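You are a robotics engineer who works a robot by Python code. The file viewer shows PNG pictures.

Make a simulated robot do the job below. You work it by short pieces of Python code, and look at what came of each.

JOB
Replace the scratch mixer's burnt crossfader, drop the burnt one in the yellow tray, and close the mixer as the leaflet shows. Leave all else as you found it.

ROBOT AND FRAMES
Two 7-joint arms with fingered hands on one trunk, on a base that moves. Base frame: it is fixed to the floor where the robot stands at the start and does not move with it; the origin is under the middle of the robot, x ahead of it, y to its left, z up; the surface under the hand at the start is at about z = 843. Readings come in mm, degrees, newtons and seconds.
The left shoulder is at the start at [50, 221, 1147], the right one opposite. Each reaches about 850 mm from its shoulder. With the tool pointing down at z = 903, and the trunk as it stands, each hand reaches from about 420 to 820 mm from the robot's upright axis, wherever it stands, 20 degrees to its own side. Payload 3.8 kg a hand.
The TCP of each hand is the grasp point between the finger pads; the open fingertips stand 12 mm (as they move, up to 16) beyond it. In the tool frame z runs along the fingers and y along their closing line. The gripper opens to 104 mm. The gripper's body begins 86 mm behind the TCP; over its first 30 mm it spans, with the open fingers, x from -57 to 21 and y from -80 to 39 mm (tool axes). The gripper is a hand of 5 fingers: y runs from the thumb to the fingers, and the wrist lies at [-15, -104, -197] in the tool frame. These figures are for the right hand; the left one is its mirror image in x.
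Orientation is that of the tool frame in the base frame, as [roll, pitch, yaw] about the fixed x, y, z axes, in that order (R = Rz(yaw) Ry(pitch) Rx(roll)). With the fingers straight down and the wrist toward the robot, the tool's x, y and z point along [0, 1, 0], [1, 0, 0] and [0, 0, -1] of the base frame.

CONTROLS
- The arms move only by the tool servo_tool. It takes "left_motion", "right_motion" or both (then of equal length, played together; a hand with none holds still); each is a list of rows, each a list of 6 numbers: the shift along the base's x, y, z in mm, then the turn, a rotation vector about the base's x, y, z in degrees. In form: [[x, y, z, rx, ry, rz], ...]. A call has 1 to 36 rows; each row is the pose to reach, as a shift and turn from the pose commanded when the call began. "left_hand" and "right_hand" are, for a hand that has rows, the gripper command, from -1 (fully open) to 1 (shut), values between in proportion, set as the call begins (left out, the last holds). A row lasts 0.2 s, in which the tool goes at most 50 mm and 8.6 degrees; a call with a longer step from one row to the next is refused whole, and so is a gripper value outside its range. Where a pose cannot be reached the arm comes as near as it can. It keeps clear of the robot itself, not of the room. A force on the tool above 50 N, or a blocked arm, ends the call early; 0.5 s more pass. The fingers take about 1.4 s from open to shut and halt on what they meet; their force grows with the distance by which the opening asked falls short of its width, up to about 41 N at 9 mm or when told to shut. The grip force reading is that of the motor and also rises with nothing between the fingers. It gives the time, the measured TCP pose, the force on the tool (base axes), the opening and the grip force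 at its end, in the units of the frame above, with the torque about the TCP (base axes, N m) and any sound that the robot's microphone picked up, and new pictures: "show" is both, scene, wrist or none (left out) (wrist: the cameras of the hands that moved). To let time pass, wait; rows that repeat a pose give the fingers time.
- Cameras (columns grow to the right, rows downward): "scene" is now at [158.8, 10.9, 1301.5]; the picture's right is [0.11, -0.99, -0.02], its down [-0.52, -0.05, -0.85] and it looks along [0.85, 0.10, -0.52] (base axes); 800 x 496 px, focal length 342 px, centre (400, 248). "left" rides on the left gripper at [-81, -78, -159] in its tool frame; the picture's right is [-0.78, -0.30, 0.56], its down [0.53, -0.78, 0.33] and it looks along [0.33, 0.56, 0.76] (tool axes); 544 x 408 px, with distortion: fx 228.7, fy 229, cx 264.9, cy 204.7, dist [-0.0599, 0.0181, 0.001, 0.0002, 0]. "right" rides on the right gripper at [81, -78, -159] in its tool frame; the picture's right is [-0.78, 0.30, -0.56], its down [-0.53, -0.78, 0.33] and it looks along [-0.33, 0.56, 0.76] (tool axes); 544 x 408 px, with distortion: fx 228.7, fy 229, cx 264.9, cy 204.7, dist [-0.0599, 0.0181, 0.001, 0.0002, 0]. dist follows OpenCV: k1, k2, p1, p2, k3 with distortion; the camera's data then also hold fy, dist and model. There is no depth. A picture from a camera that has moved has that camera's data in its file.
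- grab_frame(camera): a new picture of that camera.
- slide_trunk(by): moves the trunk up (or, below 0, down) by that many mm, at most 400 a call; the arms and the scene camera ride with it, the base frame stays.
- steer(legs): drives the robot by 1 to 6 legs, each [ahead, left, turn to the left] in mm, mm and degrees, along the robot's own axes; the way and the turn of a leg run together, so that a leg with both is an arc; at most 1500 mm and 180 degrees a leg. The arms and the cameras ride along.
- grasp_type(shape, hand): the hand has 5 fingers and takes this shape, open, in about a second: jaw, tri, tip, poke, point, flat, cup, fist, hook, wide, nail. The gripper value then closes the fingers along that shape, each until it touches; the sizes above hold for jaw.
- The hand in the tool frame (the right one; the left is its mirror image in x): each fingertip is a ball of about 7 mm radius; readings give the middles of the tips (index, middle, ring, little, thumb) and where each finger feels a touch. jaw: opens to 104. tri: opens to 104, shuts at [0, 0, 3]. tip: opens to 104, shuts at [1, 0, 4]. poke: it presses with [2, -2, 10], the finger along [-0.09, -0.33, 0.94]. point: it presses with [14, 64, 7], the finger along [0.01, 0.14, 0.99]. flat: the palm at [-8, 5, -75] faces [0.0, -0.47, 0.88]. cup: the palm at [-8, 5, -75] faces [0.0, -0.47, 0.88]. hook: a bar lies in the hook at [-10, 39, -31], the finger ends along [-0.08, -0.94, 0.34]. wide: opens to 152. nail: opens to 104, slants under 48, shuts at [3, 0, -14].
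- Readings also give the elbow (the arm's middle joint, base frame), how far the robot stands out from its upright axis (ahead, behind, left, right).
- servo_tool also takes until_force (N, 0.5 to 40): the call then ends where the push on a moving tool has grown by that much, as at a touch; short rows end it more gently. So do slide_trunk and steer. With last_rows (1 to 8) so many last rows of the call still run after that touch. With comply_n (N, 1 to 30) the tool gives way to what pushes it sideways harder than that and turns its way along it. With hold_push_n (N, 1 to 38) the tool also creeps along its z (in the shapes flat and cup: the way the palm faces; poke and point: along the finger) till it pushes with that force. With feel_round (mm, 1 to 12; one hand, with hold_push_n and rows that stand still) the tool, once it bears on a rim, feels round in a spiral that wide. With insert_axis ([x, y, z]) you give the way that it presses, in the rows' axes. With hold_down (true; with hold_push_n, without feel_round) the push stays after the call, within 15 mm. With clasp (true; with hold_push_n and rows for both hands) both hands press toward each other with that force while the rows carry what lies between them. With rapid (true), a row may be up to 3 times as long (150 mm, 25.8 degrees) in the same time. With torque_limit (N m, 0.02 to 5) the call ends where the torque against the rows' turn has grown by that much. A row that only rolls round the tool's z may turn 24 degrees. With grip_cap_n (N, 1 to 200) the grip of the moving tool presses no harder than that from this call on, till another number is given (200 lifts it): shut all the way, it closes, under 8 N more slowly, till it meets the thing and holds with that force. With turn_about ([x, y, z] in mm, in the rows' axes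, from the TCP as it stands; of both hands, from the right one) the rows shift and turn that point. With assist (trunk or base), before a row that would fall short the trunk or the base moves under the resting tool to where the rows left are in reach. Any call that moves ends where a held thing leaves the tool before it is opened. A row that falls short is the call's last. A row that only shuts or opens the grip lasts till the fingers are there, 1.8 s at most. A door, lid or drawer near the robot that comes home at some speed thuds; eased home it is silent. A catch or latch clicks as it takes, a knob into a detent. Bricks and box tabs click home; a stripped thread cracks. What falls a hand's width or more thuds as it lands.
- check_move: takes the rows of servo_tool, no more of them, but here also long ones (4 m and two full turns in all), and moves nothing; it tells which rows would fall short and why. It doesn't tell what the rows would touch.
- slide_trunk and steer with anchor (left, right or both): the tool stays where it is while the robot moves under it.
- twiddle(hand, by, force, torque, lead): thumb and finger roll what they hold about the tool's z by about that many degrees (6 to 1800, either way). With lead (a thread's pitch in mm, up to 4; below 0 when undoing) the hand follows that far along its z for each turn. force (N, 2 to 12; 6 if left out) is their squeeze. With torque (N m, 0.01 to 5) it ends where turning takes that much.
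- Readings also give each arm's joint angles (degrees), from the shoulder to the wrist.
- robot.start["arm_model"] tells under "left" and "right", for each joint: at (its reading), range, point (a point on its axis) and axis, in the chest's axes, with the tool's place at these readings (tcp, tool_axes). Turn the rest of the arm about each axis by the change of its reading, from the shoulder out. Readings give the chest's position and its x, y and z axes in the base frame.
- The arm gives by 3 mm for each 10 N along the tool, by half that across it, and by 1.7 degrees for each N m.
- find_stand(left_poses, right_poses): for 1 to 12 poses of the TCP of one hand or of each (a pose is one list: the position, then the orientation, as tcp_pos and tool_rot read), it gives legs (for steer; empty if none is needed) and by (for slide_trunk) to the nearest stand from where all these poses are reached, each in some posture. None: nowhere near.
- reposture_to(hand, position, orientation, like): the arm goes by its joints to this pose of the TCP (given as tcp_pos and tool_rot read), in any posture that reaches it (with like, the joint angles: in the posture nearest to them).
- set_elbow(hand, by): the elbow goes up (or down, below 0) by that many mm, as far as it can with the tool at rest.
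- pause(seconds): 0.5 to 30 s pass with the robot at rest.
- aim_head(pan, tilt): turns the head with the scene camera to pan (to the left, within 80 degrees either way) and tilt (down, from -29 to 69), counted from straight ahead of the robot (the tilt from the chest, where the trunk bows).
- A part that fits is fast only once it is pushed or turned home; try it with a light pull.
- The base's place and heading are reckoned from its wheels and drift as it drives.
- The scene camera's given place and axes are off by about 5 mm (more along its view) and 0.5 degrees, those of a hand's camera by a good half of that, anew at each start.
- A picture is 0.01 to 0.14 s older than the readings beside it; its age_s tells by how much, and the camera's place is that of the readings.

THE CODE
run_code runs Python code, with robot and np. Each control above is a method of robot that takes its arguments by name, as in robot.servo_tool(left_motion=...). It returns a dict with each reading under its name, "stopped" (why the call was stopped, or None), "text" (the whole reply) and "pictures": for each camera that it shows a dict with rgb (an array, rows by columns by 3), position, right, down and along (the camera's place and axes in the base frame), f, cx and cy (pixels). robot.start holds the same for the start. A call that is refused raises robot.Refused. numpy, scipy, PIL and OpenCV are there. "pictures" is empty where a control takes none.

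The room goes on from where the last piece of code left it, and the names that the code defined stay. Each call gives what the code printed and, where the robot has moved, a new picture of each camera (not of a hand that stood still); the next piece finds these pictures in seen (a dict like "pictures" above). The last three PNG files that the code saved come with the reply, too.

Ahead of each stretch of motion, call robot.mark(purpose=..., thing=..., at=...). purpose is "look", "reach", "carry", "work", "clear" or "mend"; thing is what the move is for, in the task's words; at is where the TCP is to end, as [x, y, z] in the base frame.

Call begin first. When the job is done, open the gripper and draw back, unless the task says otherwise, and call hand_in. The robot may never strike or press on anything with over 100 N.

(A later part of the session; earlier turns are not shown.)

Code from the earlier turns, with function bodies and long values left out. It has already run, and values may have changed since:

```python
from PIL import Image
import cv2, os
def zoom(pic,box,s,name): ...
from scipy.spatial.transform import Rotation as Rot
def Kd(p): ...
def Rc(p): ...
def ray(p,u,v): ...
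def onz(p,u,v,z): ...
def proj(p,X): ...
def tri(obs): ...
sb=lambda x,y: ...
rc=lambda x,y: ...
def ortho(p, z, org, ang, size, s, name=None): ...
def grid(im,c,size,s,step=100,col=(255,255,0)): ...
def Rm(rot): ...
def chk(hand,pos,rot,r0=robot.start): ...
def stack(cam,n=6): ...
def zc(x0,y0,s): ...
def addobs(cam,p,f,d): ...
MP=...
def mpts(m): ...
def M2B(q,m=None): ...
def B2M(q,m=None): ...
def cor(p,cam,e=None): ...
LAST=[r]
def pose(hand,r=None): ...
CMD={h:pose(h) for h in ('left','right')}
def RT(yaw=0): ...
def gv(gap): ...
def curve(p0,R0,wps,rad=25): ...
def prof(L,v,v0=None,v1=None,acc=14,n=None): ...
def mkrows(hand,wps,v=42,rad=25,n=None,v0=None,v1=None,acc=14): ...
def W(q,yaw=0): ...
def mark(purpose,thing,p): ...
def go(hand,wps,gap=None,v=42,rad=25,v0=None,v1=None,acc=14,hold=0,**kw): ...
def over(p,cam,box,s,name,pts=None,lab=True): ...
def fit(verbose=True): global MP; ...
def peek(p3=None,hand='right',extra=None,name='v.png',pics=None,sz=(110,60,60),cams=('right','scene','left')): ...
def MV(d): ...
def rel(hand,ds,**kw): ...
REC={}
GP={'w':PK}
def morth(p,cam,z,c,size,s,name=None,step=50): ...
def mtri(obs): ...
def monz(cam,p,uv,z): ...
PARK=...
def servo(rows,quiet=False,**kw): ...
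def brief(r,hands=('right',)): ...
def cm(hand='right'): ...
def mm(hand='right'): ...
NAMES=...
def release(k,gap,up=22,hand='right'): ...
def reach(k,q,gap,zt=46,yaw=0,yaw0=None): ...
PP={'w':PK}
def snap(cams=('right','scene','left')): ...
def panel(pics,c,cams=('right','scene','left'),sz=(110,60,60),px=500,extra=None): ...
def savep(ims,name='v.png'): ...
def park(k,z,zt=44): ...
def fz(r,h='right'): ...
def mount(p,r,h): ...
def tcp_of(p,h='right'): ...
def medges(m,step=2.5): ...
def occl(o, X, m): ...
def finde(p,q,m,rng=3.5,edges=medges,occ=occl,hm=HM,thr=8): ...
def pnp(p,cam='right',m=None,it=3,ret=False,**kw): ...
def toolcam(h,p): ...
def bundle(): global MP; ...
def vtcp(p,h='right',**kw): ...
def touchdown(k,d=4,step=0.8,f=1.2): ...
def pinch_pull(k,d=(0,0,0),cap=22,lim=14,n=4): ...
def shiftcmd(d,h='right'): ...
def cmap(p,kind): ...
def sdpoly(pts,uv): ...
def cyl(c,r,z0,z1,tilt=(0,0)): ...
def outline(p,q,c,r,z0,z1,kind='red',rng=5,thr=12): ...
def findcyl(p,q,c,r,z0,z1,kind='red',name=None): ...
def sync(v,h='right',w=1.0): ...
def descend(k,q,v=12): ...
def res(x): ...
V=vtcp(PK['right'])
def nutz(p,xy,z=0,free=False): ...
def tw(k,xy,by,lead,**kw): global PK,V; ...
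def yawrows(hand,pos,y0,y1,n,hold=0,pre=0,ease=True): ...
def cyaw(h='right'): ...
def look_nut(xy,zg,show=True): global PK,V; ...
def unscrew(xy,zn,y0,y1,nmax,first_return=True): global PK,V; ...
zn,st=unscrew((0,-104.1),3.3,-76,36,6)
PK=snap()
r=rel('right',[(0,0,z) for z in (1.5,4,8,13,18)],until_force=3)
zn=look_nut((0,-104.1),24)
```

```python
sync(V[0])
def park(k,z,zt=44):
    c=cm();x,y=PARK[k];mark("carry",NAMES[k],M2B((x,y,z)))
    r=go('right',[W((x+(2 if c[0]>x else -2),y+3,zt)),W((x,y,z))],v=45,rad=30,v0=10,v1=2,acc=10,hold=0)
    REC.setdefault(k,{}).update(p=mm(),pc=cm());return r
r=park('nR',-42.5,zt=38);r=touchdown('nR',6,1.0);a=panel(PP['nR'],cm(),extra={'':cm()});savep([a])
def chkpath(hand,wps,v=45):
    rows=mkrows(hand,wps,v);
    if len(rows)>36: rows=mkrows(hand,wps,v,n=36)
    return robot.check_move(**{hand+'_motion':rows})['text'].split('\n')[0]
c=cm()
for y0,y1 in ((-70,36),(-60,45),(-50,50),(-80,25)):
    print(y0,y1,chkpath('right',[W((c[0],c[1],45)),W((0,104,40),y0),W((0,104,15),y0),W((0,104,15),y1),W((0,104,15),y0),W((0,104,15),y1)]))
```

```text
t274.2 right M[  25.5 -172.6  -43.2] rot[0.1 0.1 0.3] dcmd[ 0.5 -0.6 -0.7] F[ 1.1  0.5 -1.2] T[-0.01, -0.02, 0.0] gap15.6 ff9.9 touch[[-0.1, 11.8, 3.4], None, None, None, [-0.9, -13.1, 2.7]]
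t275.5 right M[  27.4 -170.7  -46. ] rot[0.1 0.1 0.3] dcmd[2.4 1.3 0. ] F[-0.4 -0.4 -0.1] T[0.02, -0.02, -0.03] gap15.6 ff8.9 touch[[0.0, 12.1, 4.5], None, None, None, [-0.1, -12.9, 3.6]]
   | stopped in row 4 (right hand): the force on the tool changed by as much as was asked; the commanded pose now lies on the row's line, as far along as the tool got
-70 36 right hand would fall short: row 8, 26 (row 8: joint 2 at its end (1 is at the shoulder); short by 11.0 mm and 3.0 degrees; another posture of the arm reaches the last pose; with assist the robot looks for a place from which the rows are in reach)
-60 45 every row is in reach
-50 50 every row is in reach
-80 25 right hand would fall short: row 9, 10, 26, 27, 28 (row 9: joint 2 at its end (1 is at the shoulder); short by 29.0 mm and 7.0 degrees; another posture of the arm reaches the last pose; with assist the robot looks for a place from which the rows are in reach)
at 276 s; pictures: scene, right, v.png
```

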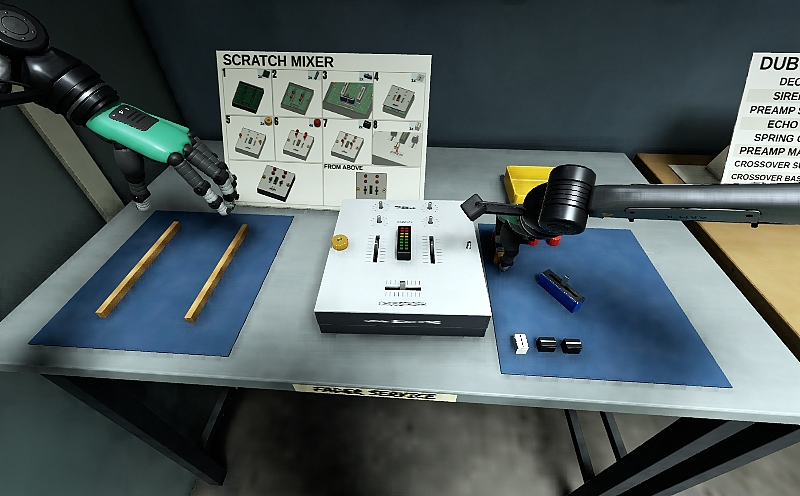

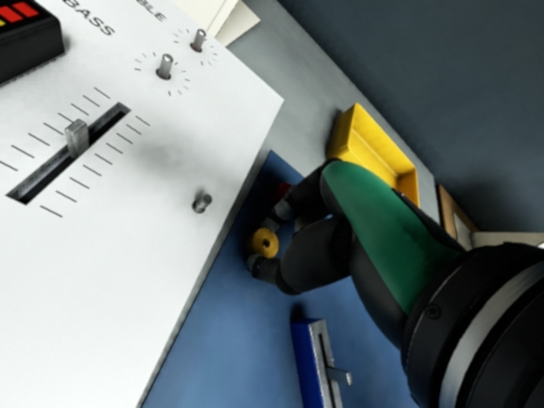

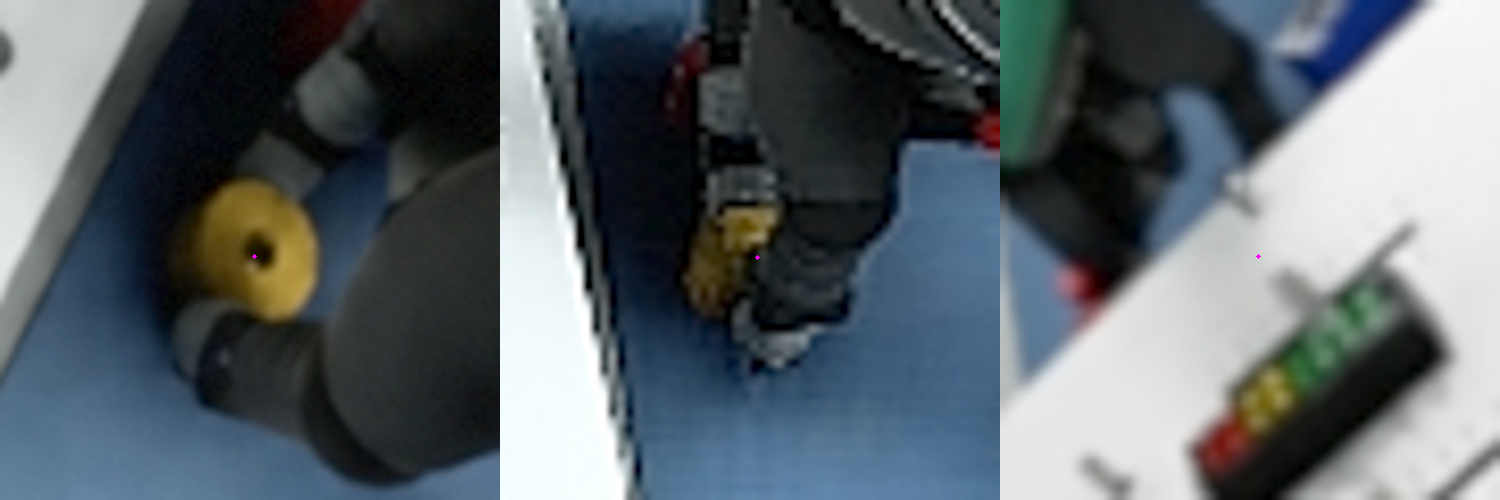

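```python
release('nR',35)
c=cm();mark("reach",NAMES['nL'],M2B((0,104,15)))
rr=mkrows('right',[W((c[0],c[1],48)),W((0,104,46),-52),W((0,104,34),-52)],v=45,rad=26,v0=14,v1=3,acc=11)
rl=mkrows('left',[W((-20,385,95),-90)],n=len(rr)-3);rl+=[rl[-1]]*3
r=servo({'left':rl,'right':rr},right_hand=gv(37))
PK=snap();V=vtcp(PK['right']);print(V,cm());savep([panel(PK,cm()-[0,0,10],extra={'':V[0],'k':mpts(MP)['nL']})])
```

```text
t278.0 right M[  26.  -170.4  -22.5] rot[0.1 0.  0.2] dcmd[1.  1.6 1.5] F[ 0.1 -0.9 -0.6] T[0.0, 0.03, 0.02] gap37.8 ff0.0 touch
t280.8 left M[-19.5 383.9  94.9] rot[ -0.2   0.3 -89.6] dcmd[ 0.5 -1.1 -0.1] F[-0.1 -0.3  0. ] T[0.03, 0.01, -0.01] gap103.8 ff0.0 touch
t280.8 right M[  0.3 104.4  32.9] rot[ -0.   -0.1 -51.4] dcmd[ 0.3  0.4 -1.1] F[-0.4  0.3 -0.2] T[-0.02, 0.02, 0.02] gap38.3 ff0.0 touch
(array([  0.05, 104.29,  33.55]), array([ -0.08,  -0.15, -51.72])) [ -0. 104.  34.]
at 281 s; pictures: scene, right, left, v.png
```

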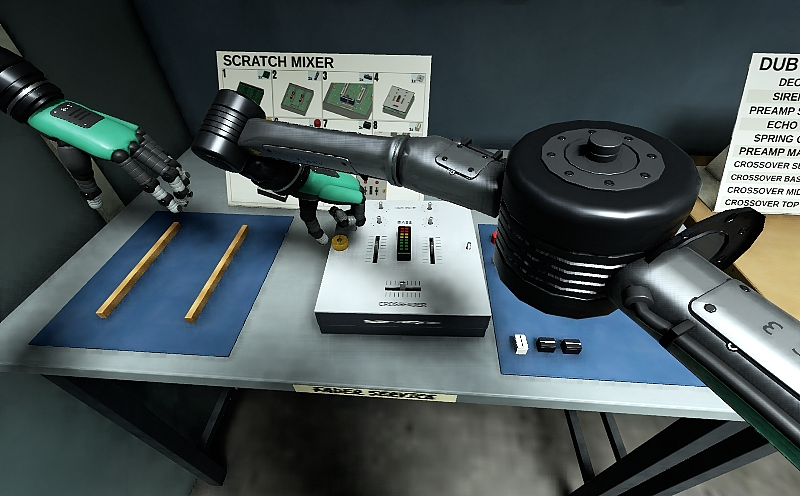

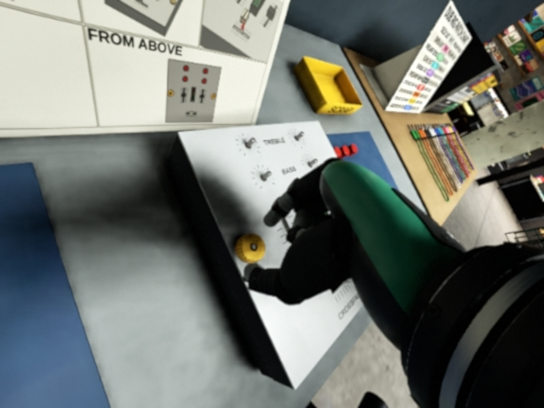

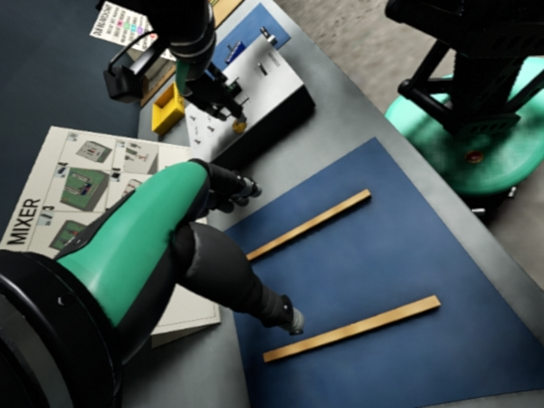

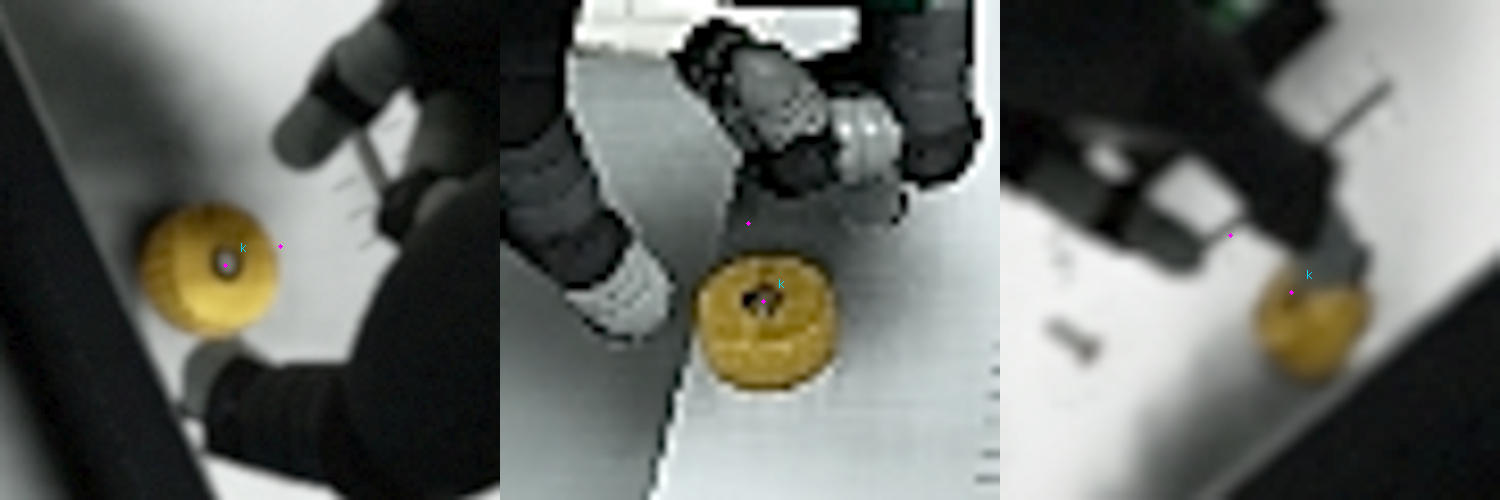

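```python
def unscrew(xy,zn,y0,y1,nmax,first_return=True,cap=9,test=True,pitch=0.95):
    global PK,V
    for i in range(nmax):
        pos=np.array([xy[0],xy[1],max(zn+14.0,15.1)])
        if i or first_return:
            r=servo({'right':yawrows('right',pos,cyaw(),y0,7,pre=1)},quiet=True,right_hand=gv(36))
            if r['stopped']: brief(r);return zn,'stop'
        rows=yawrows('right',pos+[0,0,0.3],cyaw(),y1,8,pre=1);l=list(rows[-1]);l[2]+=2.0
        r=servo({'right':rows+([l,l] if test else [])},quiet=True,right_hand=1,grip_cap_n=cap,show='wrist')
        p=r['pictures']['right'];V=vtcp(p);z,n=nutz(p,np.array(xy,float),zn+0.5)
        print(r['clock'],'F',np.round(r.get('right_mean force',r['right_wrist_force']),1),r['right_ft_torque'],'gap',r['right_finger_gap'],'vis',V[0],'nut',round(z[2],2),n,'j',r['right_joint angles'],r['chest position'][2])
        if r['stopped'] or r['right_finger_gap']<13: brief(r);return zn,'stop'
        zp=zn+(y1-y0)/360*pitch
        if test and fz(r)>-1.2 and z[2]-zp>0.8: return z[2],'free?'
        zn=0.5*zp+0.5*z[2]
        e=V[0]-cm()+[0,0,0.7*test]
        if np.abs(e).max()>1.0: shiftcmd(0.5*e)
    return zn,'on'
sync(V[0])
r=descend('nL',(0.1,104.1,15.1))
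mark("work",NAMES['nL'],M2B((0,104,20)))
zn,st=unscrew((0.15,104.1),0,-52,48,1,first_return=False,cap=14,test=False);print(zn,st)
if st=='on': zn,st=unscrew((0.15,104.1),zn,-52,48,3,cap=10,test=False);print(zn,st)
PK=snap();savep([panel(PK,cm(),extra={'':V[0]})])
```

```text
t281.7 right M[  0.6 105.3  14.7] rot[ -0.   -0.1 -51.3] dcmd[ 0.5  1.2 -0.4] F[-0.1 -0.4  0.2] T[-0.01, 0.01, -0.02] gap38.3 ff0.1 touch
285.0 F [0.9 3.3 0.7] [0.02, -0.03, -0.03] gap 21.2 vis [ -0.49 105.22  15.67] nut -0.79 39 j [97.1, 15.8, -94.0, 81.2, -104.6, 50.6, -156.2] 1152.9
-0.2638210017019458 on
291.2 F [1.3 3.6 0. ] [-0.01, -0.02, -0.04] gap 21.1 vis [  0.76 104.8   15.57] nut -0.42 37 j [95.2, 15.9, -91.2, 80.9, -106.0, 52.5, -157.3] 1151.0
297.7 F [ 1.8  1.6 -0.2] [-0.01, 0.02, -0.01] gap 19.1 vis [  1.34 104.47  17.07] nut -0.18 38 j [95.9, 15.8, -91.8, 80.7, -105.2, 52.3, -157.2] 1151.0
303.7 F [ 2.9  1.7 -0.1] [0.01, -0.01, -0.02] gap 20.4 vis [  0.49 104.57  15.82] nut 0.38 39 j [95.0, 15.8, -90.7, 80.9, -106.4, 53.1, -157.3] 1150.7
0.291079188227758 on
at 304 s; pictures: scene, right, v.png
```

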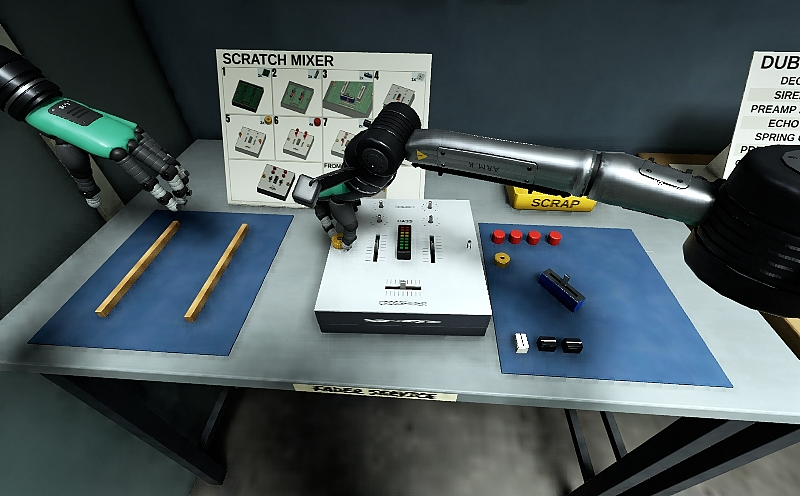

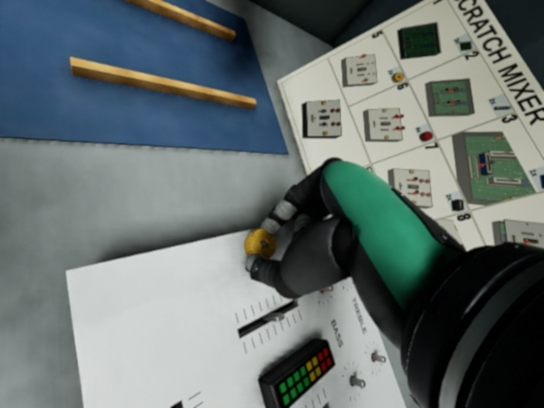

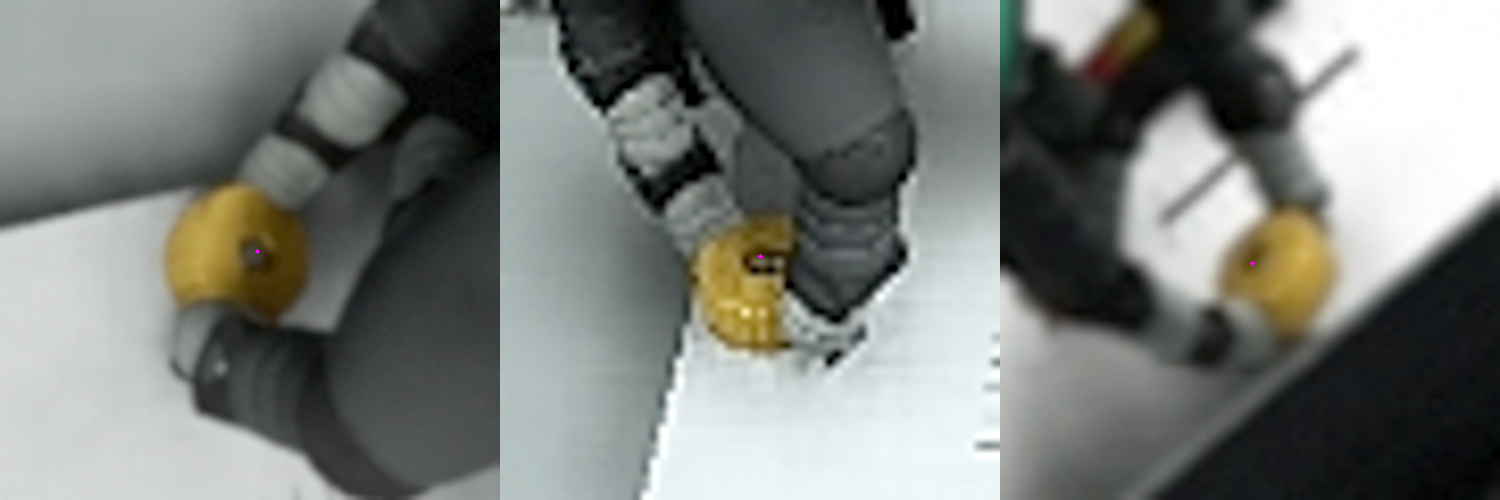

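```python
zn,st=unscrew((0.15,104.1),zn,-52,48,8,cap=9,test=False);print(zn,st)
if st=='on': zn,st=unscrew((0.15,104.1),zn,-52,48,6,cap=9,test=True);print(zn,st)
PK=snap();savep([panel(PK,cm(),extra={'':V[0]})])
```

```text
309.8 F [ 2.4  1.2 -0.3] [0.04, 0.01, -0.03] gap 17.3 vis [  0.65 104.29  15.9 ] nut 0.52 34 j [95.5, 15.8, -91.7, 80.9, -106.0, 52.4, -157.1] 1151.1
315.8 F [ 1.8  1.8 -0.6] [0.02, 0.01, 0.0] gap 21.8 vis [  0.39 103.81  14.74] nut 0.51 43 j [95.6, 16.0, -91.8, 81.1, -105.7, 52.1, -156.9] 1151.1
321.8 F [ 0.   1.3 -0.4] [-0.01, 0.01, -0.01] gap 18.3 vis [  0.86 104.1   15.23] nut 0.81 42 j [96.1, 15.8, -92.5, 80.9, -105.3, 51.6, -156.5] 1151.0
327.7 F [ 2.2  1.4 -0.2] [0.02, 0.01, -0.01] gap 18.4 vis [ -0.08 104.25  15.22] nut 1.19 44 j [95.1, 15.9, -91.0, 81.1, -106.2, 52.8, -157.2] 1149.7
333.9 F [ 0.6  2.8 -0.3] [-0.03, 0.02, -0.04] gap 20.0 vis [  0.49 104.33  15.68] nut 1.27 39 j [95.7, 15.8, -91.7, 80.8, -105.3, 52.5, -157.4] 1149.6
340.0 F [ 2.3  1.1 -0.4] [-0.01, 0.01, -0.02] gap 19.4 vis [  0.2  103.66  15.93] nut 1.47 44 j [96.0, 16.1, -91.8, 81.7, -106.2, 52.4, -156.3] 1148.3
346.1 F [0.8 0.7 0.1] [0.02, -0.08, -0.02] gap 18.0 vis [  0.3  104.02  16.03] nut 1.92 38 j [94.5, 16.0, -90.5, 81.1, -106.8, 52.9, -157.2] 1152.3
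352.6 F [2.2 0.2 0.2] [0.02, -0.03, 0.01] gap 19.3 vis [  1.05 104.77  16.51] nut 2.13 39 j [95.5, 15.7, -91.7, 80.9, -106.4, 52.4, -156.5] 1152.2
2.1297220609484584 on
358.5 F [ 2.2  2.2 -0.5] [-0.01, -0.01, -0.02] gap 22.3 vis [ -0.05 104.14  16.88] nut 2.09 40 j [95.9, 16.0, -91.9, 81.3, -105.8, 52.3, -156.7] 1150.9
364.3 F [ 4.   1.2 -2.3] [0.03, -0.05, -0.04] gap 18.1 vis [  0.25 104.57  17.07] nut 2.68 46 j [95.8, 15.9, -91.9, 81.4, -106.1, 52.3, -156.7] 1151.6
370.9 F [ 0.7  2.1 -2.5] [0.03, -0.01, -0.02] gap 17.0 vis [  0.65 103.82  17.19] nut 2.78 40 j [95.3, 16.0, -91.0, 81.2, -106.1, 52.8, -156.9] 1150.1
377.6 F [ 1.5  1.9 -1.4] [-0.01, -0.01, 0.01] gap 17.6 vis [  0.15 104.    19.64] nut 5.7 44 j [96.0, 15.9, -91.8, 81.0, -105.3, 52.6, -156.9] 1151.6
383.8 F [ 2.6  1.1 -1.5] [-0.01, -0.05, 0.02] gap 18.8 vis [  0.31 103.52  19.95] nut 4.83 45 j [96.4, 15.9, -92.1, 81.3, -105.4, 52.4, -156.5] 1151.2
389.9 F [1.  1.3 0.2] [0.01, -0.03, -0.04] gap 21.8 vis [  1.08 103.63  21.11] nut 6.41 39 j [95.2, 15.8, -90.7, 80.9, -106.2, 53.2, -157.3] 1151.9
6.40969636091959 free?
at 390 s; pictures: scene, right, v.png
```

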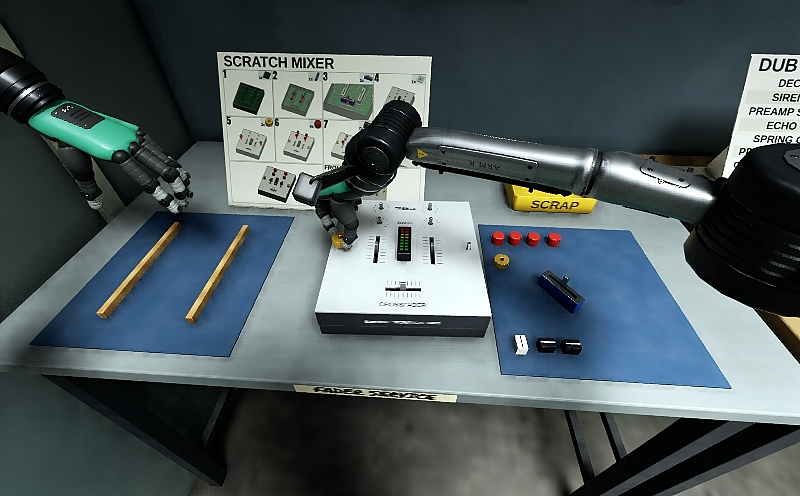

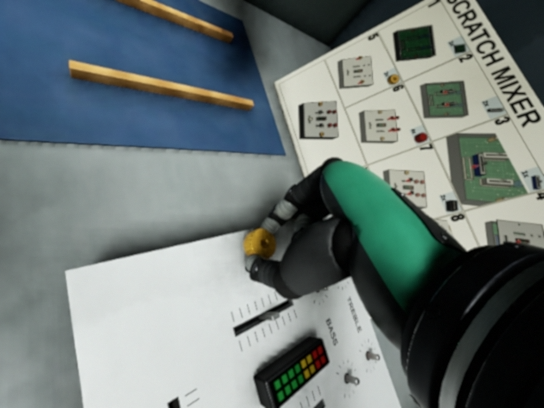

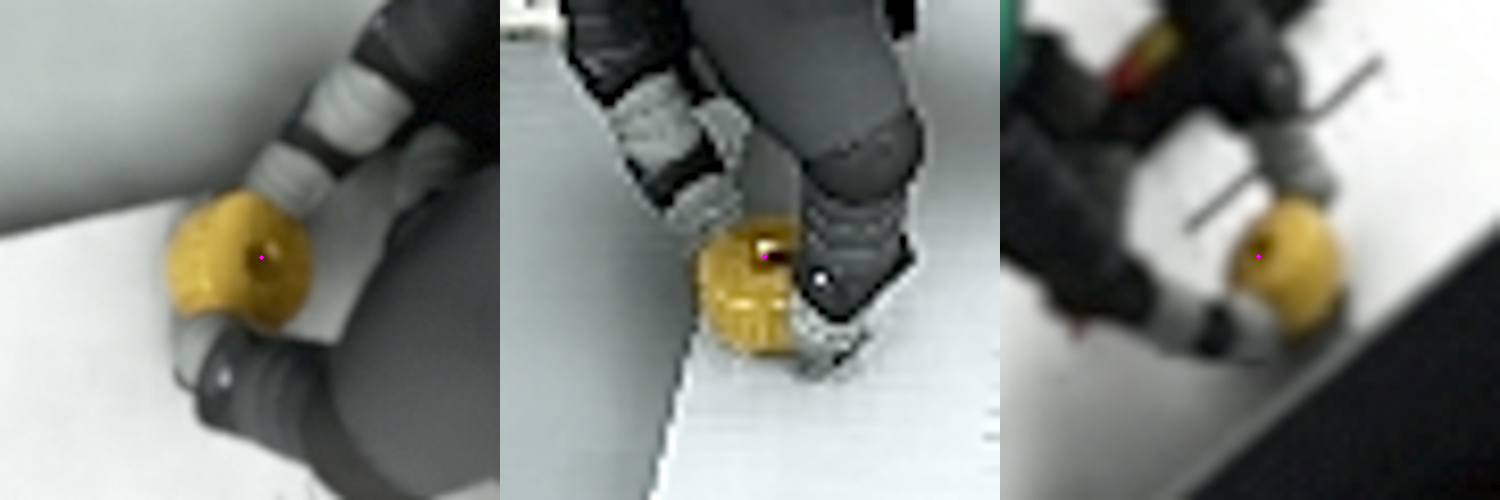

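```python
LEAF2=PK['right']
r=rel('right',[(0,0,z) for z in (1.5,4,8,13,18)],until_force=4)
if not r['stopped'] and r['right_finger_gap']>14:
    c=cm();x,y=PARK['nL'];mark("carry",NAMES['nL'],M2B((x,y,-45)))
    r=go('right',[W((c[0]-8,c[1]-30,50),40),W((x+2,y+3,46)),W((x,y,-41.5))],v=45,rad=30,v0=12,v1=2,acc=10)
    REC['nL']={};r=touchdown('nL',7,1.0);savep([panel(PP['nL'],cm(),extra={'':cm()})])
```

```text
t391.4 right M[ -1.3 104.8  37.2] rot[-0.1  0.1 48.2] dcmd[-1.4  0.7 -1.9] F[-0.1 -0.4 -0.4] T[0.0, -0.03, -0.01] gap22.6 ff9.2 touch[[0.0, 10.9, 3.7], None, None, None, [1.5, -13.9, 2.1]]
t394.2 right M[ -45.  -172.9  -43.3] rot[-0.1  0.4  0.2] dcmd[ 0.  -0.9 -1.8] F[ 0.  -0.8 -0.5] T[0.02, 0.0, 0.0] gap22.6 ff8.7 touch[[0.0, 11.5, 3.8], None, None, None, [1.1, -13.4, 2.0]]
t396.2 right M[ -43.8 -170.8  -46.2] rot[-0.1  0.4  0.3] dcmd[1.2 1.2 0. ] F[-0.2  0.4 -0.9] T[-0.02, 0.03, 0.0] gap22.6 ff9.2 touch[[0.2, 10.4, 4.2], None, None, None, [2.1, -13.9, 1.9]]
   | stopped in row 7 (right hand): the force on the tool changed by as much as was asked; the commanded pose now lies on the row's line, as far along as the tool got
at 396 s; pictures: scene, right, v.png
```

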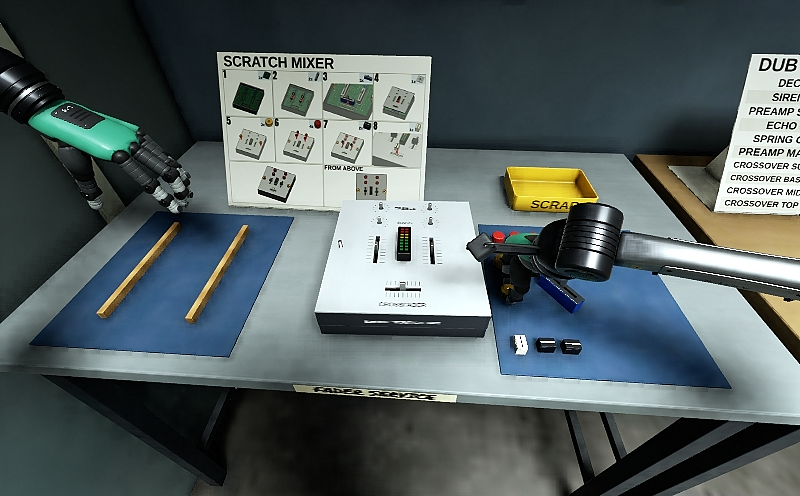

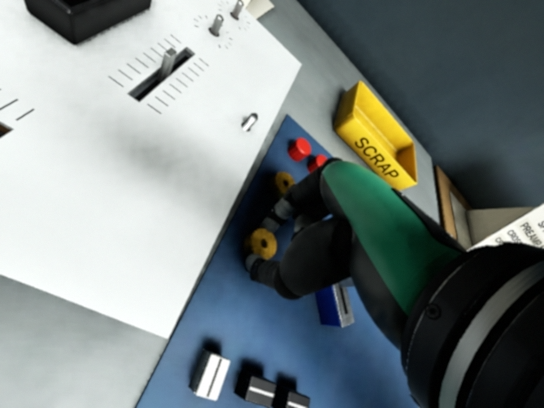

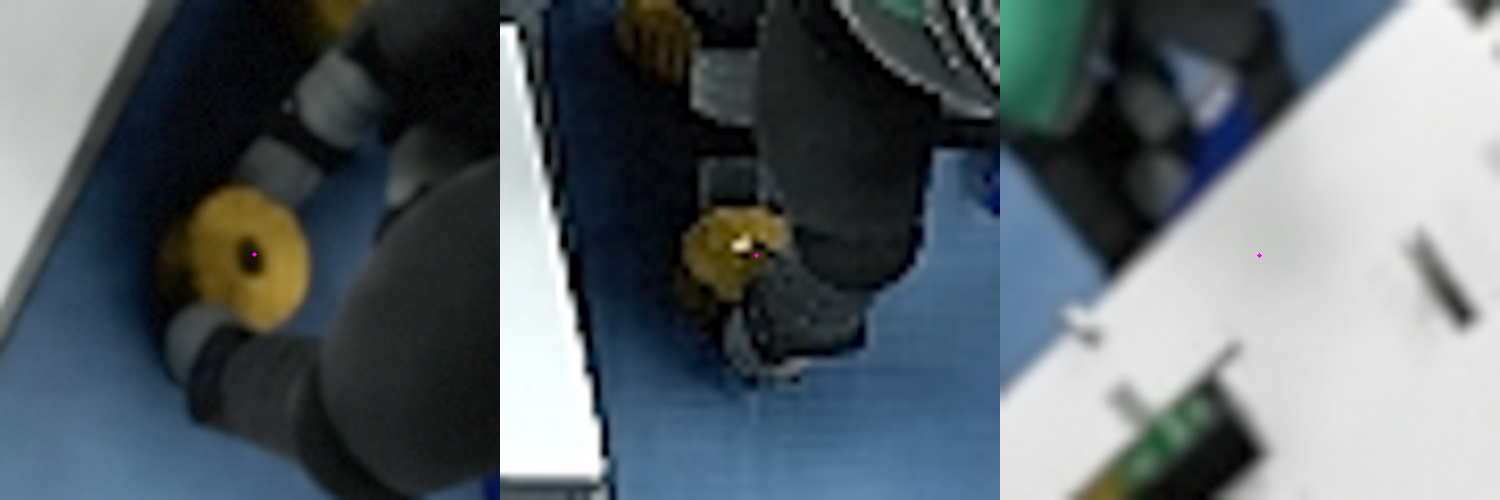

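```python
release('nL',35)
r=robot.grasp_type(shape='tri',hand='left');LAST[0]=r;print(r['left_fingertips'])
mark("reach","faceplate",M2B((0,0,16)))
rl=mkrows('left',[W((0,20,62),-90),W((0,0,42),-90)],v=45,rad=30,v0=8,v1=4,acc=12)
rr=mkrows('right',[W((-48,-175,25)),W((-75,-195,65))],n=len(rl)-4);rr+=[rr[-1]]*4
print(robot.check_move(left_motion=rl,right_motion=rr)['text'].split('\n')[0])
r=servo({'left':rl,'right':rr},left_hand=gv(34));print(r['left_fingertips'],r['left_joint angles'])
PK=snap();print(vtcp(PK['left'],'left'),cm('left'))
```

```text
t398.6 right M[ -44.2 -172.8  -25.1] rot[-0.1  0.3  0.2] dcmd[ 0.8 -0.8 -0.9] F[-0.3  0.6  0. ] T[0.0, 0.0, -0.02] gap36.7 ff0.2 touch
[[-8.5, 57.5, 2.7], [9.2, 59.0, 3.4], [25.5, -7.7, -52.3], [36.6, -9.5, -57.0], [-0.3, -58.9, 1.7]]
every row is in reach
t402.3 left M[-0.5 -3.5 40.4] rot[ -0.1   0.4 -89.6] dcmd[-0.5 -3.5 -1.6] F[ 0.6 -0.4 -0.1] T[-0.02, -0.04, -0.01] gap34.1 ff0.1 touch
t402.3 right M[ -73.3 -195.3   63.7] rot[-0.   0.2  0.2] dcmd[ 1.7 -0.3 -1.3] F[ 0.1 -0.3  0.2] T[0.06, 0.02, -0.01] gap36.7 ff0.0 touch
[[-9.3, 24.5, 3.8], [9.2, 23.0, 4.0], [24.7, -6.6, -55.5], [36.3, -8.3, -61.5], [0.1, -25.5, 2.6]] [74.1, 15.7, -50.4, 69.9, 83.2, -85.1, -47.3]
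(array([-1.67, -3.37, 40.04]), array([ -0.29,   0.29, -89.62])) [-0.  0. 42.]
at 402 s; pictures: scene, right, left
```

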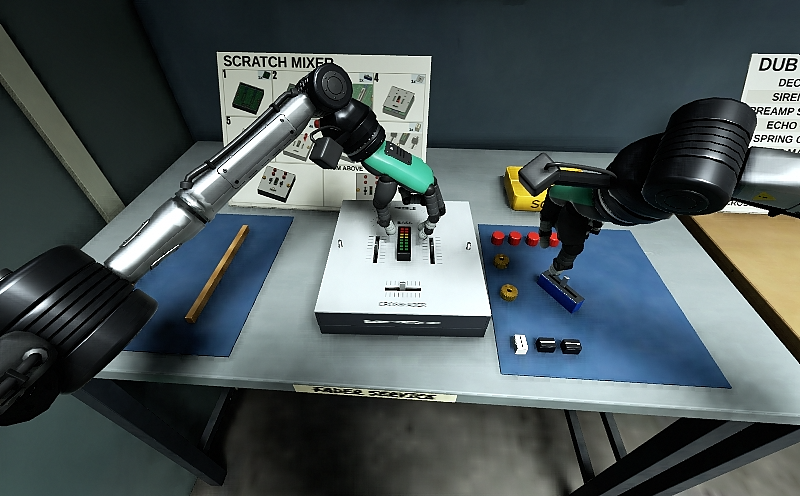

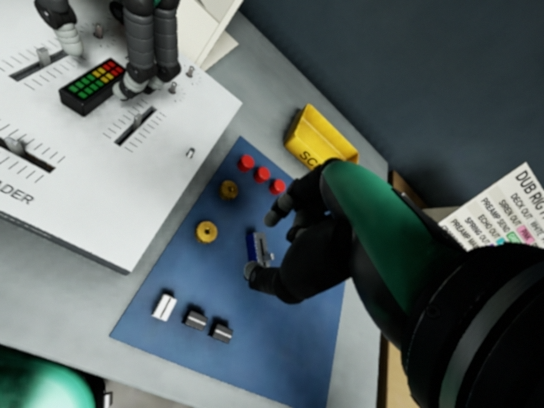

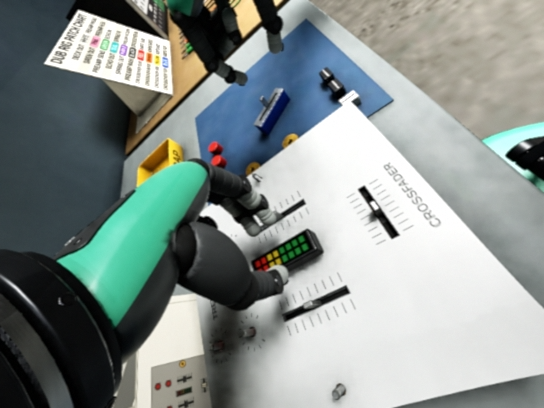

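```python
Vl=vtcp(PK['left'],'left');Rl=Rot.from_rotvec(MV(Vl[1]),degrees=True)*RT(0)
tips=B2M(M2B(Vl[0])+Rl.apply(np.array(LAST[0]['left_fingertips'])[[0,1,4]]))
ex={'i':tips[0],'m':tips[1],'t':tips[2]}
ims=[]
for cam,w in (('left',110),('right',150),('scene',80)):
    p=dict(PK[cam]);q=pnp(p,cam);uv=proj(q,M2B((0,0,25)))[0];box=(int(uv[0]-w/2),int(uv[1]-w/2),int(uv[0]-w/2)+w,int(uv[1]-w/2)+w)
    im=np.array(Image.fromarray(p['rgb']).crop(box).resize((660,660),Image.BICUBIC))
    for X in ex.values():
        u,v=proj(q,M2B(X))[0];rad=7*q['f']/np.linalg.norm(M2B(X)-q['position'])*660/w
        cv2.circle(im,(int((u+.5-box[0])*660/w),int((v+.5-box[1])*660/w)),int(rad),(255,0,255),1)
    ims.append(im)
savep([np.hstack(ims)])
```

```text
at 402 s; pictures: v.png
```

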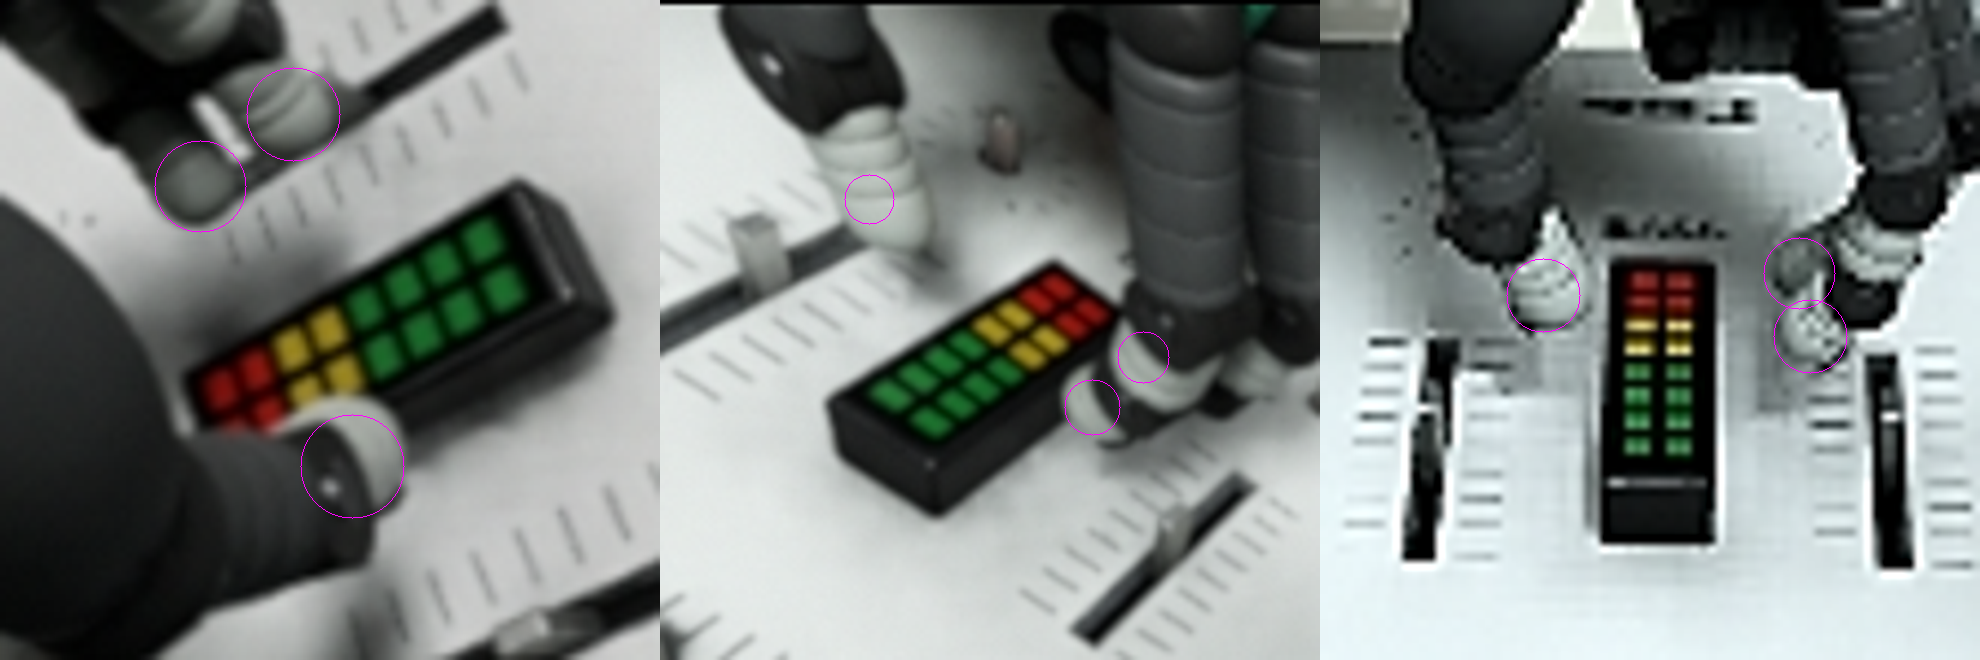

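```python
CMD['left']=(M2B(Vl[0]),Rl)
mark("reach","faceplate",M2B((0,0,16.5)))
r=go('left',[W((0.3,-0.3,28),-90),W((0.3,-0.3,16.5),-90)],v=9,v0=6,v1=2,acc=5,rad=5)
PK=snap();Vl=vtcp(PK['left'],'left');print(Vl)
if abs(fz(r,'left'))<4 and abs(Vl[0][1])<2.2:
    r=rel('left',[(0,0,0)]*4,left_hand=1,grip_cap_n=35);print(r['left_fingertips'])
    GP['plate']=PK=snap();Vl=vtcp(PK['left'],'left');print(Vl);REC['plate']=dict(gv=Vl,gc=cm('left'),cmd=CMD['left'],g=mm('left'),j=r['left_joint angles'])
savep([panel(PK,(0,0,12),cams=('left','right','scene'),sz=(110,150,80),px=660)])
```

```text
t403.5 left M[ 1.7  1.8 18.8] rot[  0.2  -0.1 -90.2] dcmd[1.4 2.1 2.3] F[0.6 0.3 0.1] T[0.03, 0.0, -0.01] gap34.1 ff0.1 touch
(array([ 0.11,  2.05, 16.96]), array([  0.07,  -0.12, -90.12]))
t406.1 left M[ 2.   1.8 18.9] rot[  0.2  -0.2 -90.2] dcmd[1.7 2.1 2.4] Fm[ 0.  -0.5 -0.1] T[-0.04, 0.05, -0.04] gap15.3 ff35.0 touch[[-3.7, 11.0, 3.8], [10.0, 10.6, 3.9], None, None, [-0.7, -10.6, 1.9]]
[[-4.0, 14.6, 3.6], [10.2, 15.4, 4.2], [24.6, -5.1, -64.7], [36.7, -5.7, -69.2], [-0.3, -14.6, 2.0]]
(array([-0.18,  1.54, 17.04]), array([ -0.01,  -0.22, -90.24]))
at 406 s; pictures: scene, left, v.png
```

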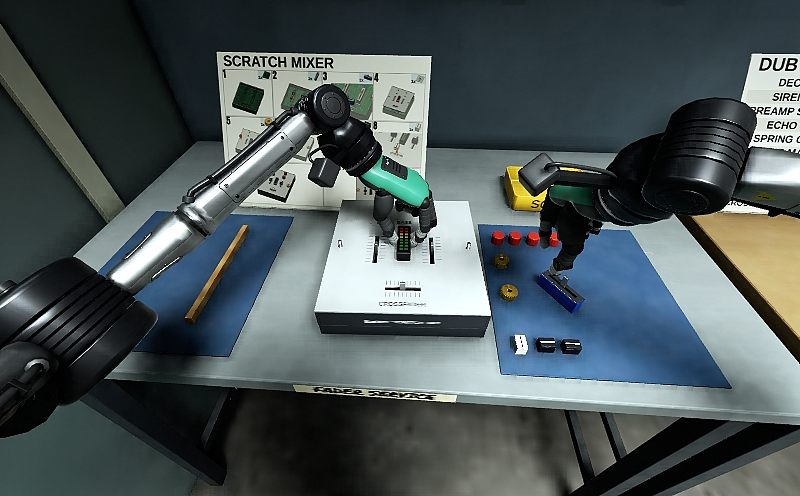

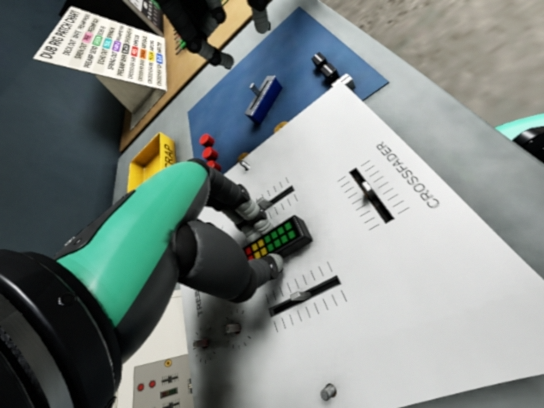

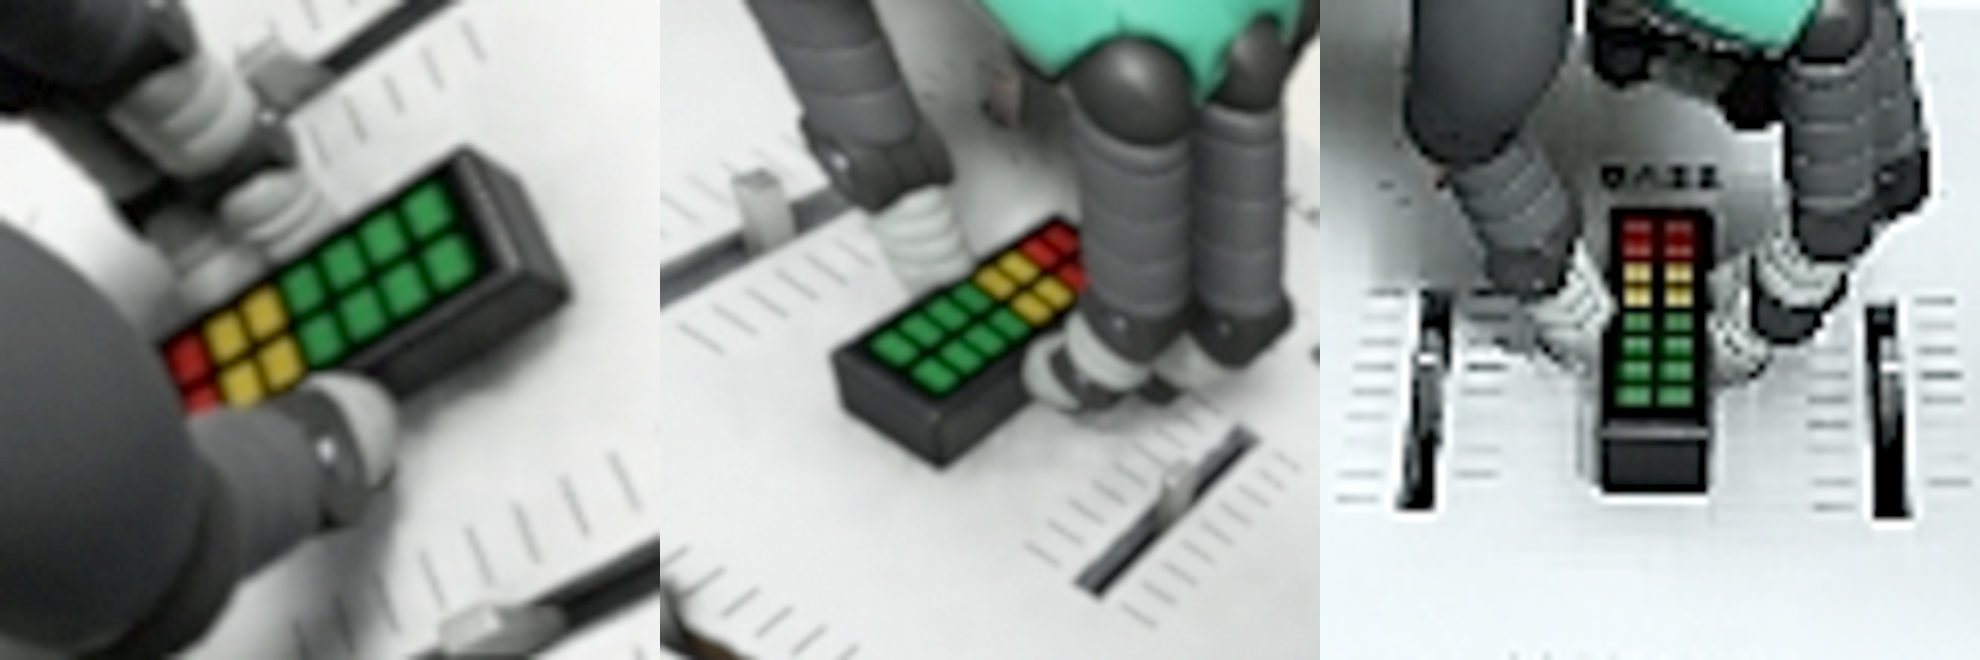

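```python
mark("carry","faceplate",M2B((0,0,75)))
r=rel('left',[(0,0,z) for z in (1.5,4,7,11,15,20,25,30,30,30)],until_force=14)
PK=snap();print(r['left_fingertips'])
zoom(PK['scene'],(290,160,510,350),5,'a.png')
```

```text
t408.3 left M[ 2.2  3.  47.2] rot[  0.3  -0.  -90.1] dcmd[1.9 3.3 0.7] Fm[ 0.2 -0.2 -4.8] T[-0.02, -0.02, 0.01] gap12.9 ff34.9 touch[[-9.9, 7.7, 2.8], [11.9, 12.9, 5.1], None, None, [5.7, -10.2, 2.7]]
[[-10.7, 12.8, 4.0], [11.9, 17.0, 4.6], [25.0, -3.7, -65.2], [36.8, -5.5, -70.9], [7.3, -14.7, 1.4]]
at 408 s; pictures: scene, left, a.png
```

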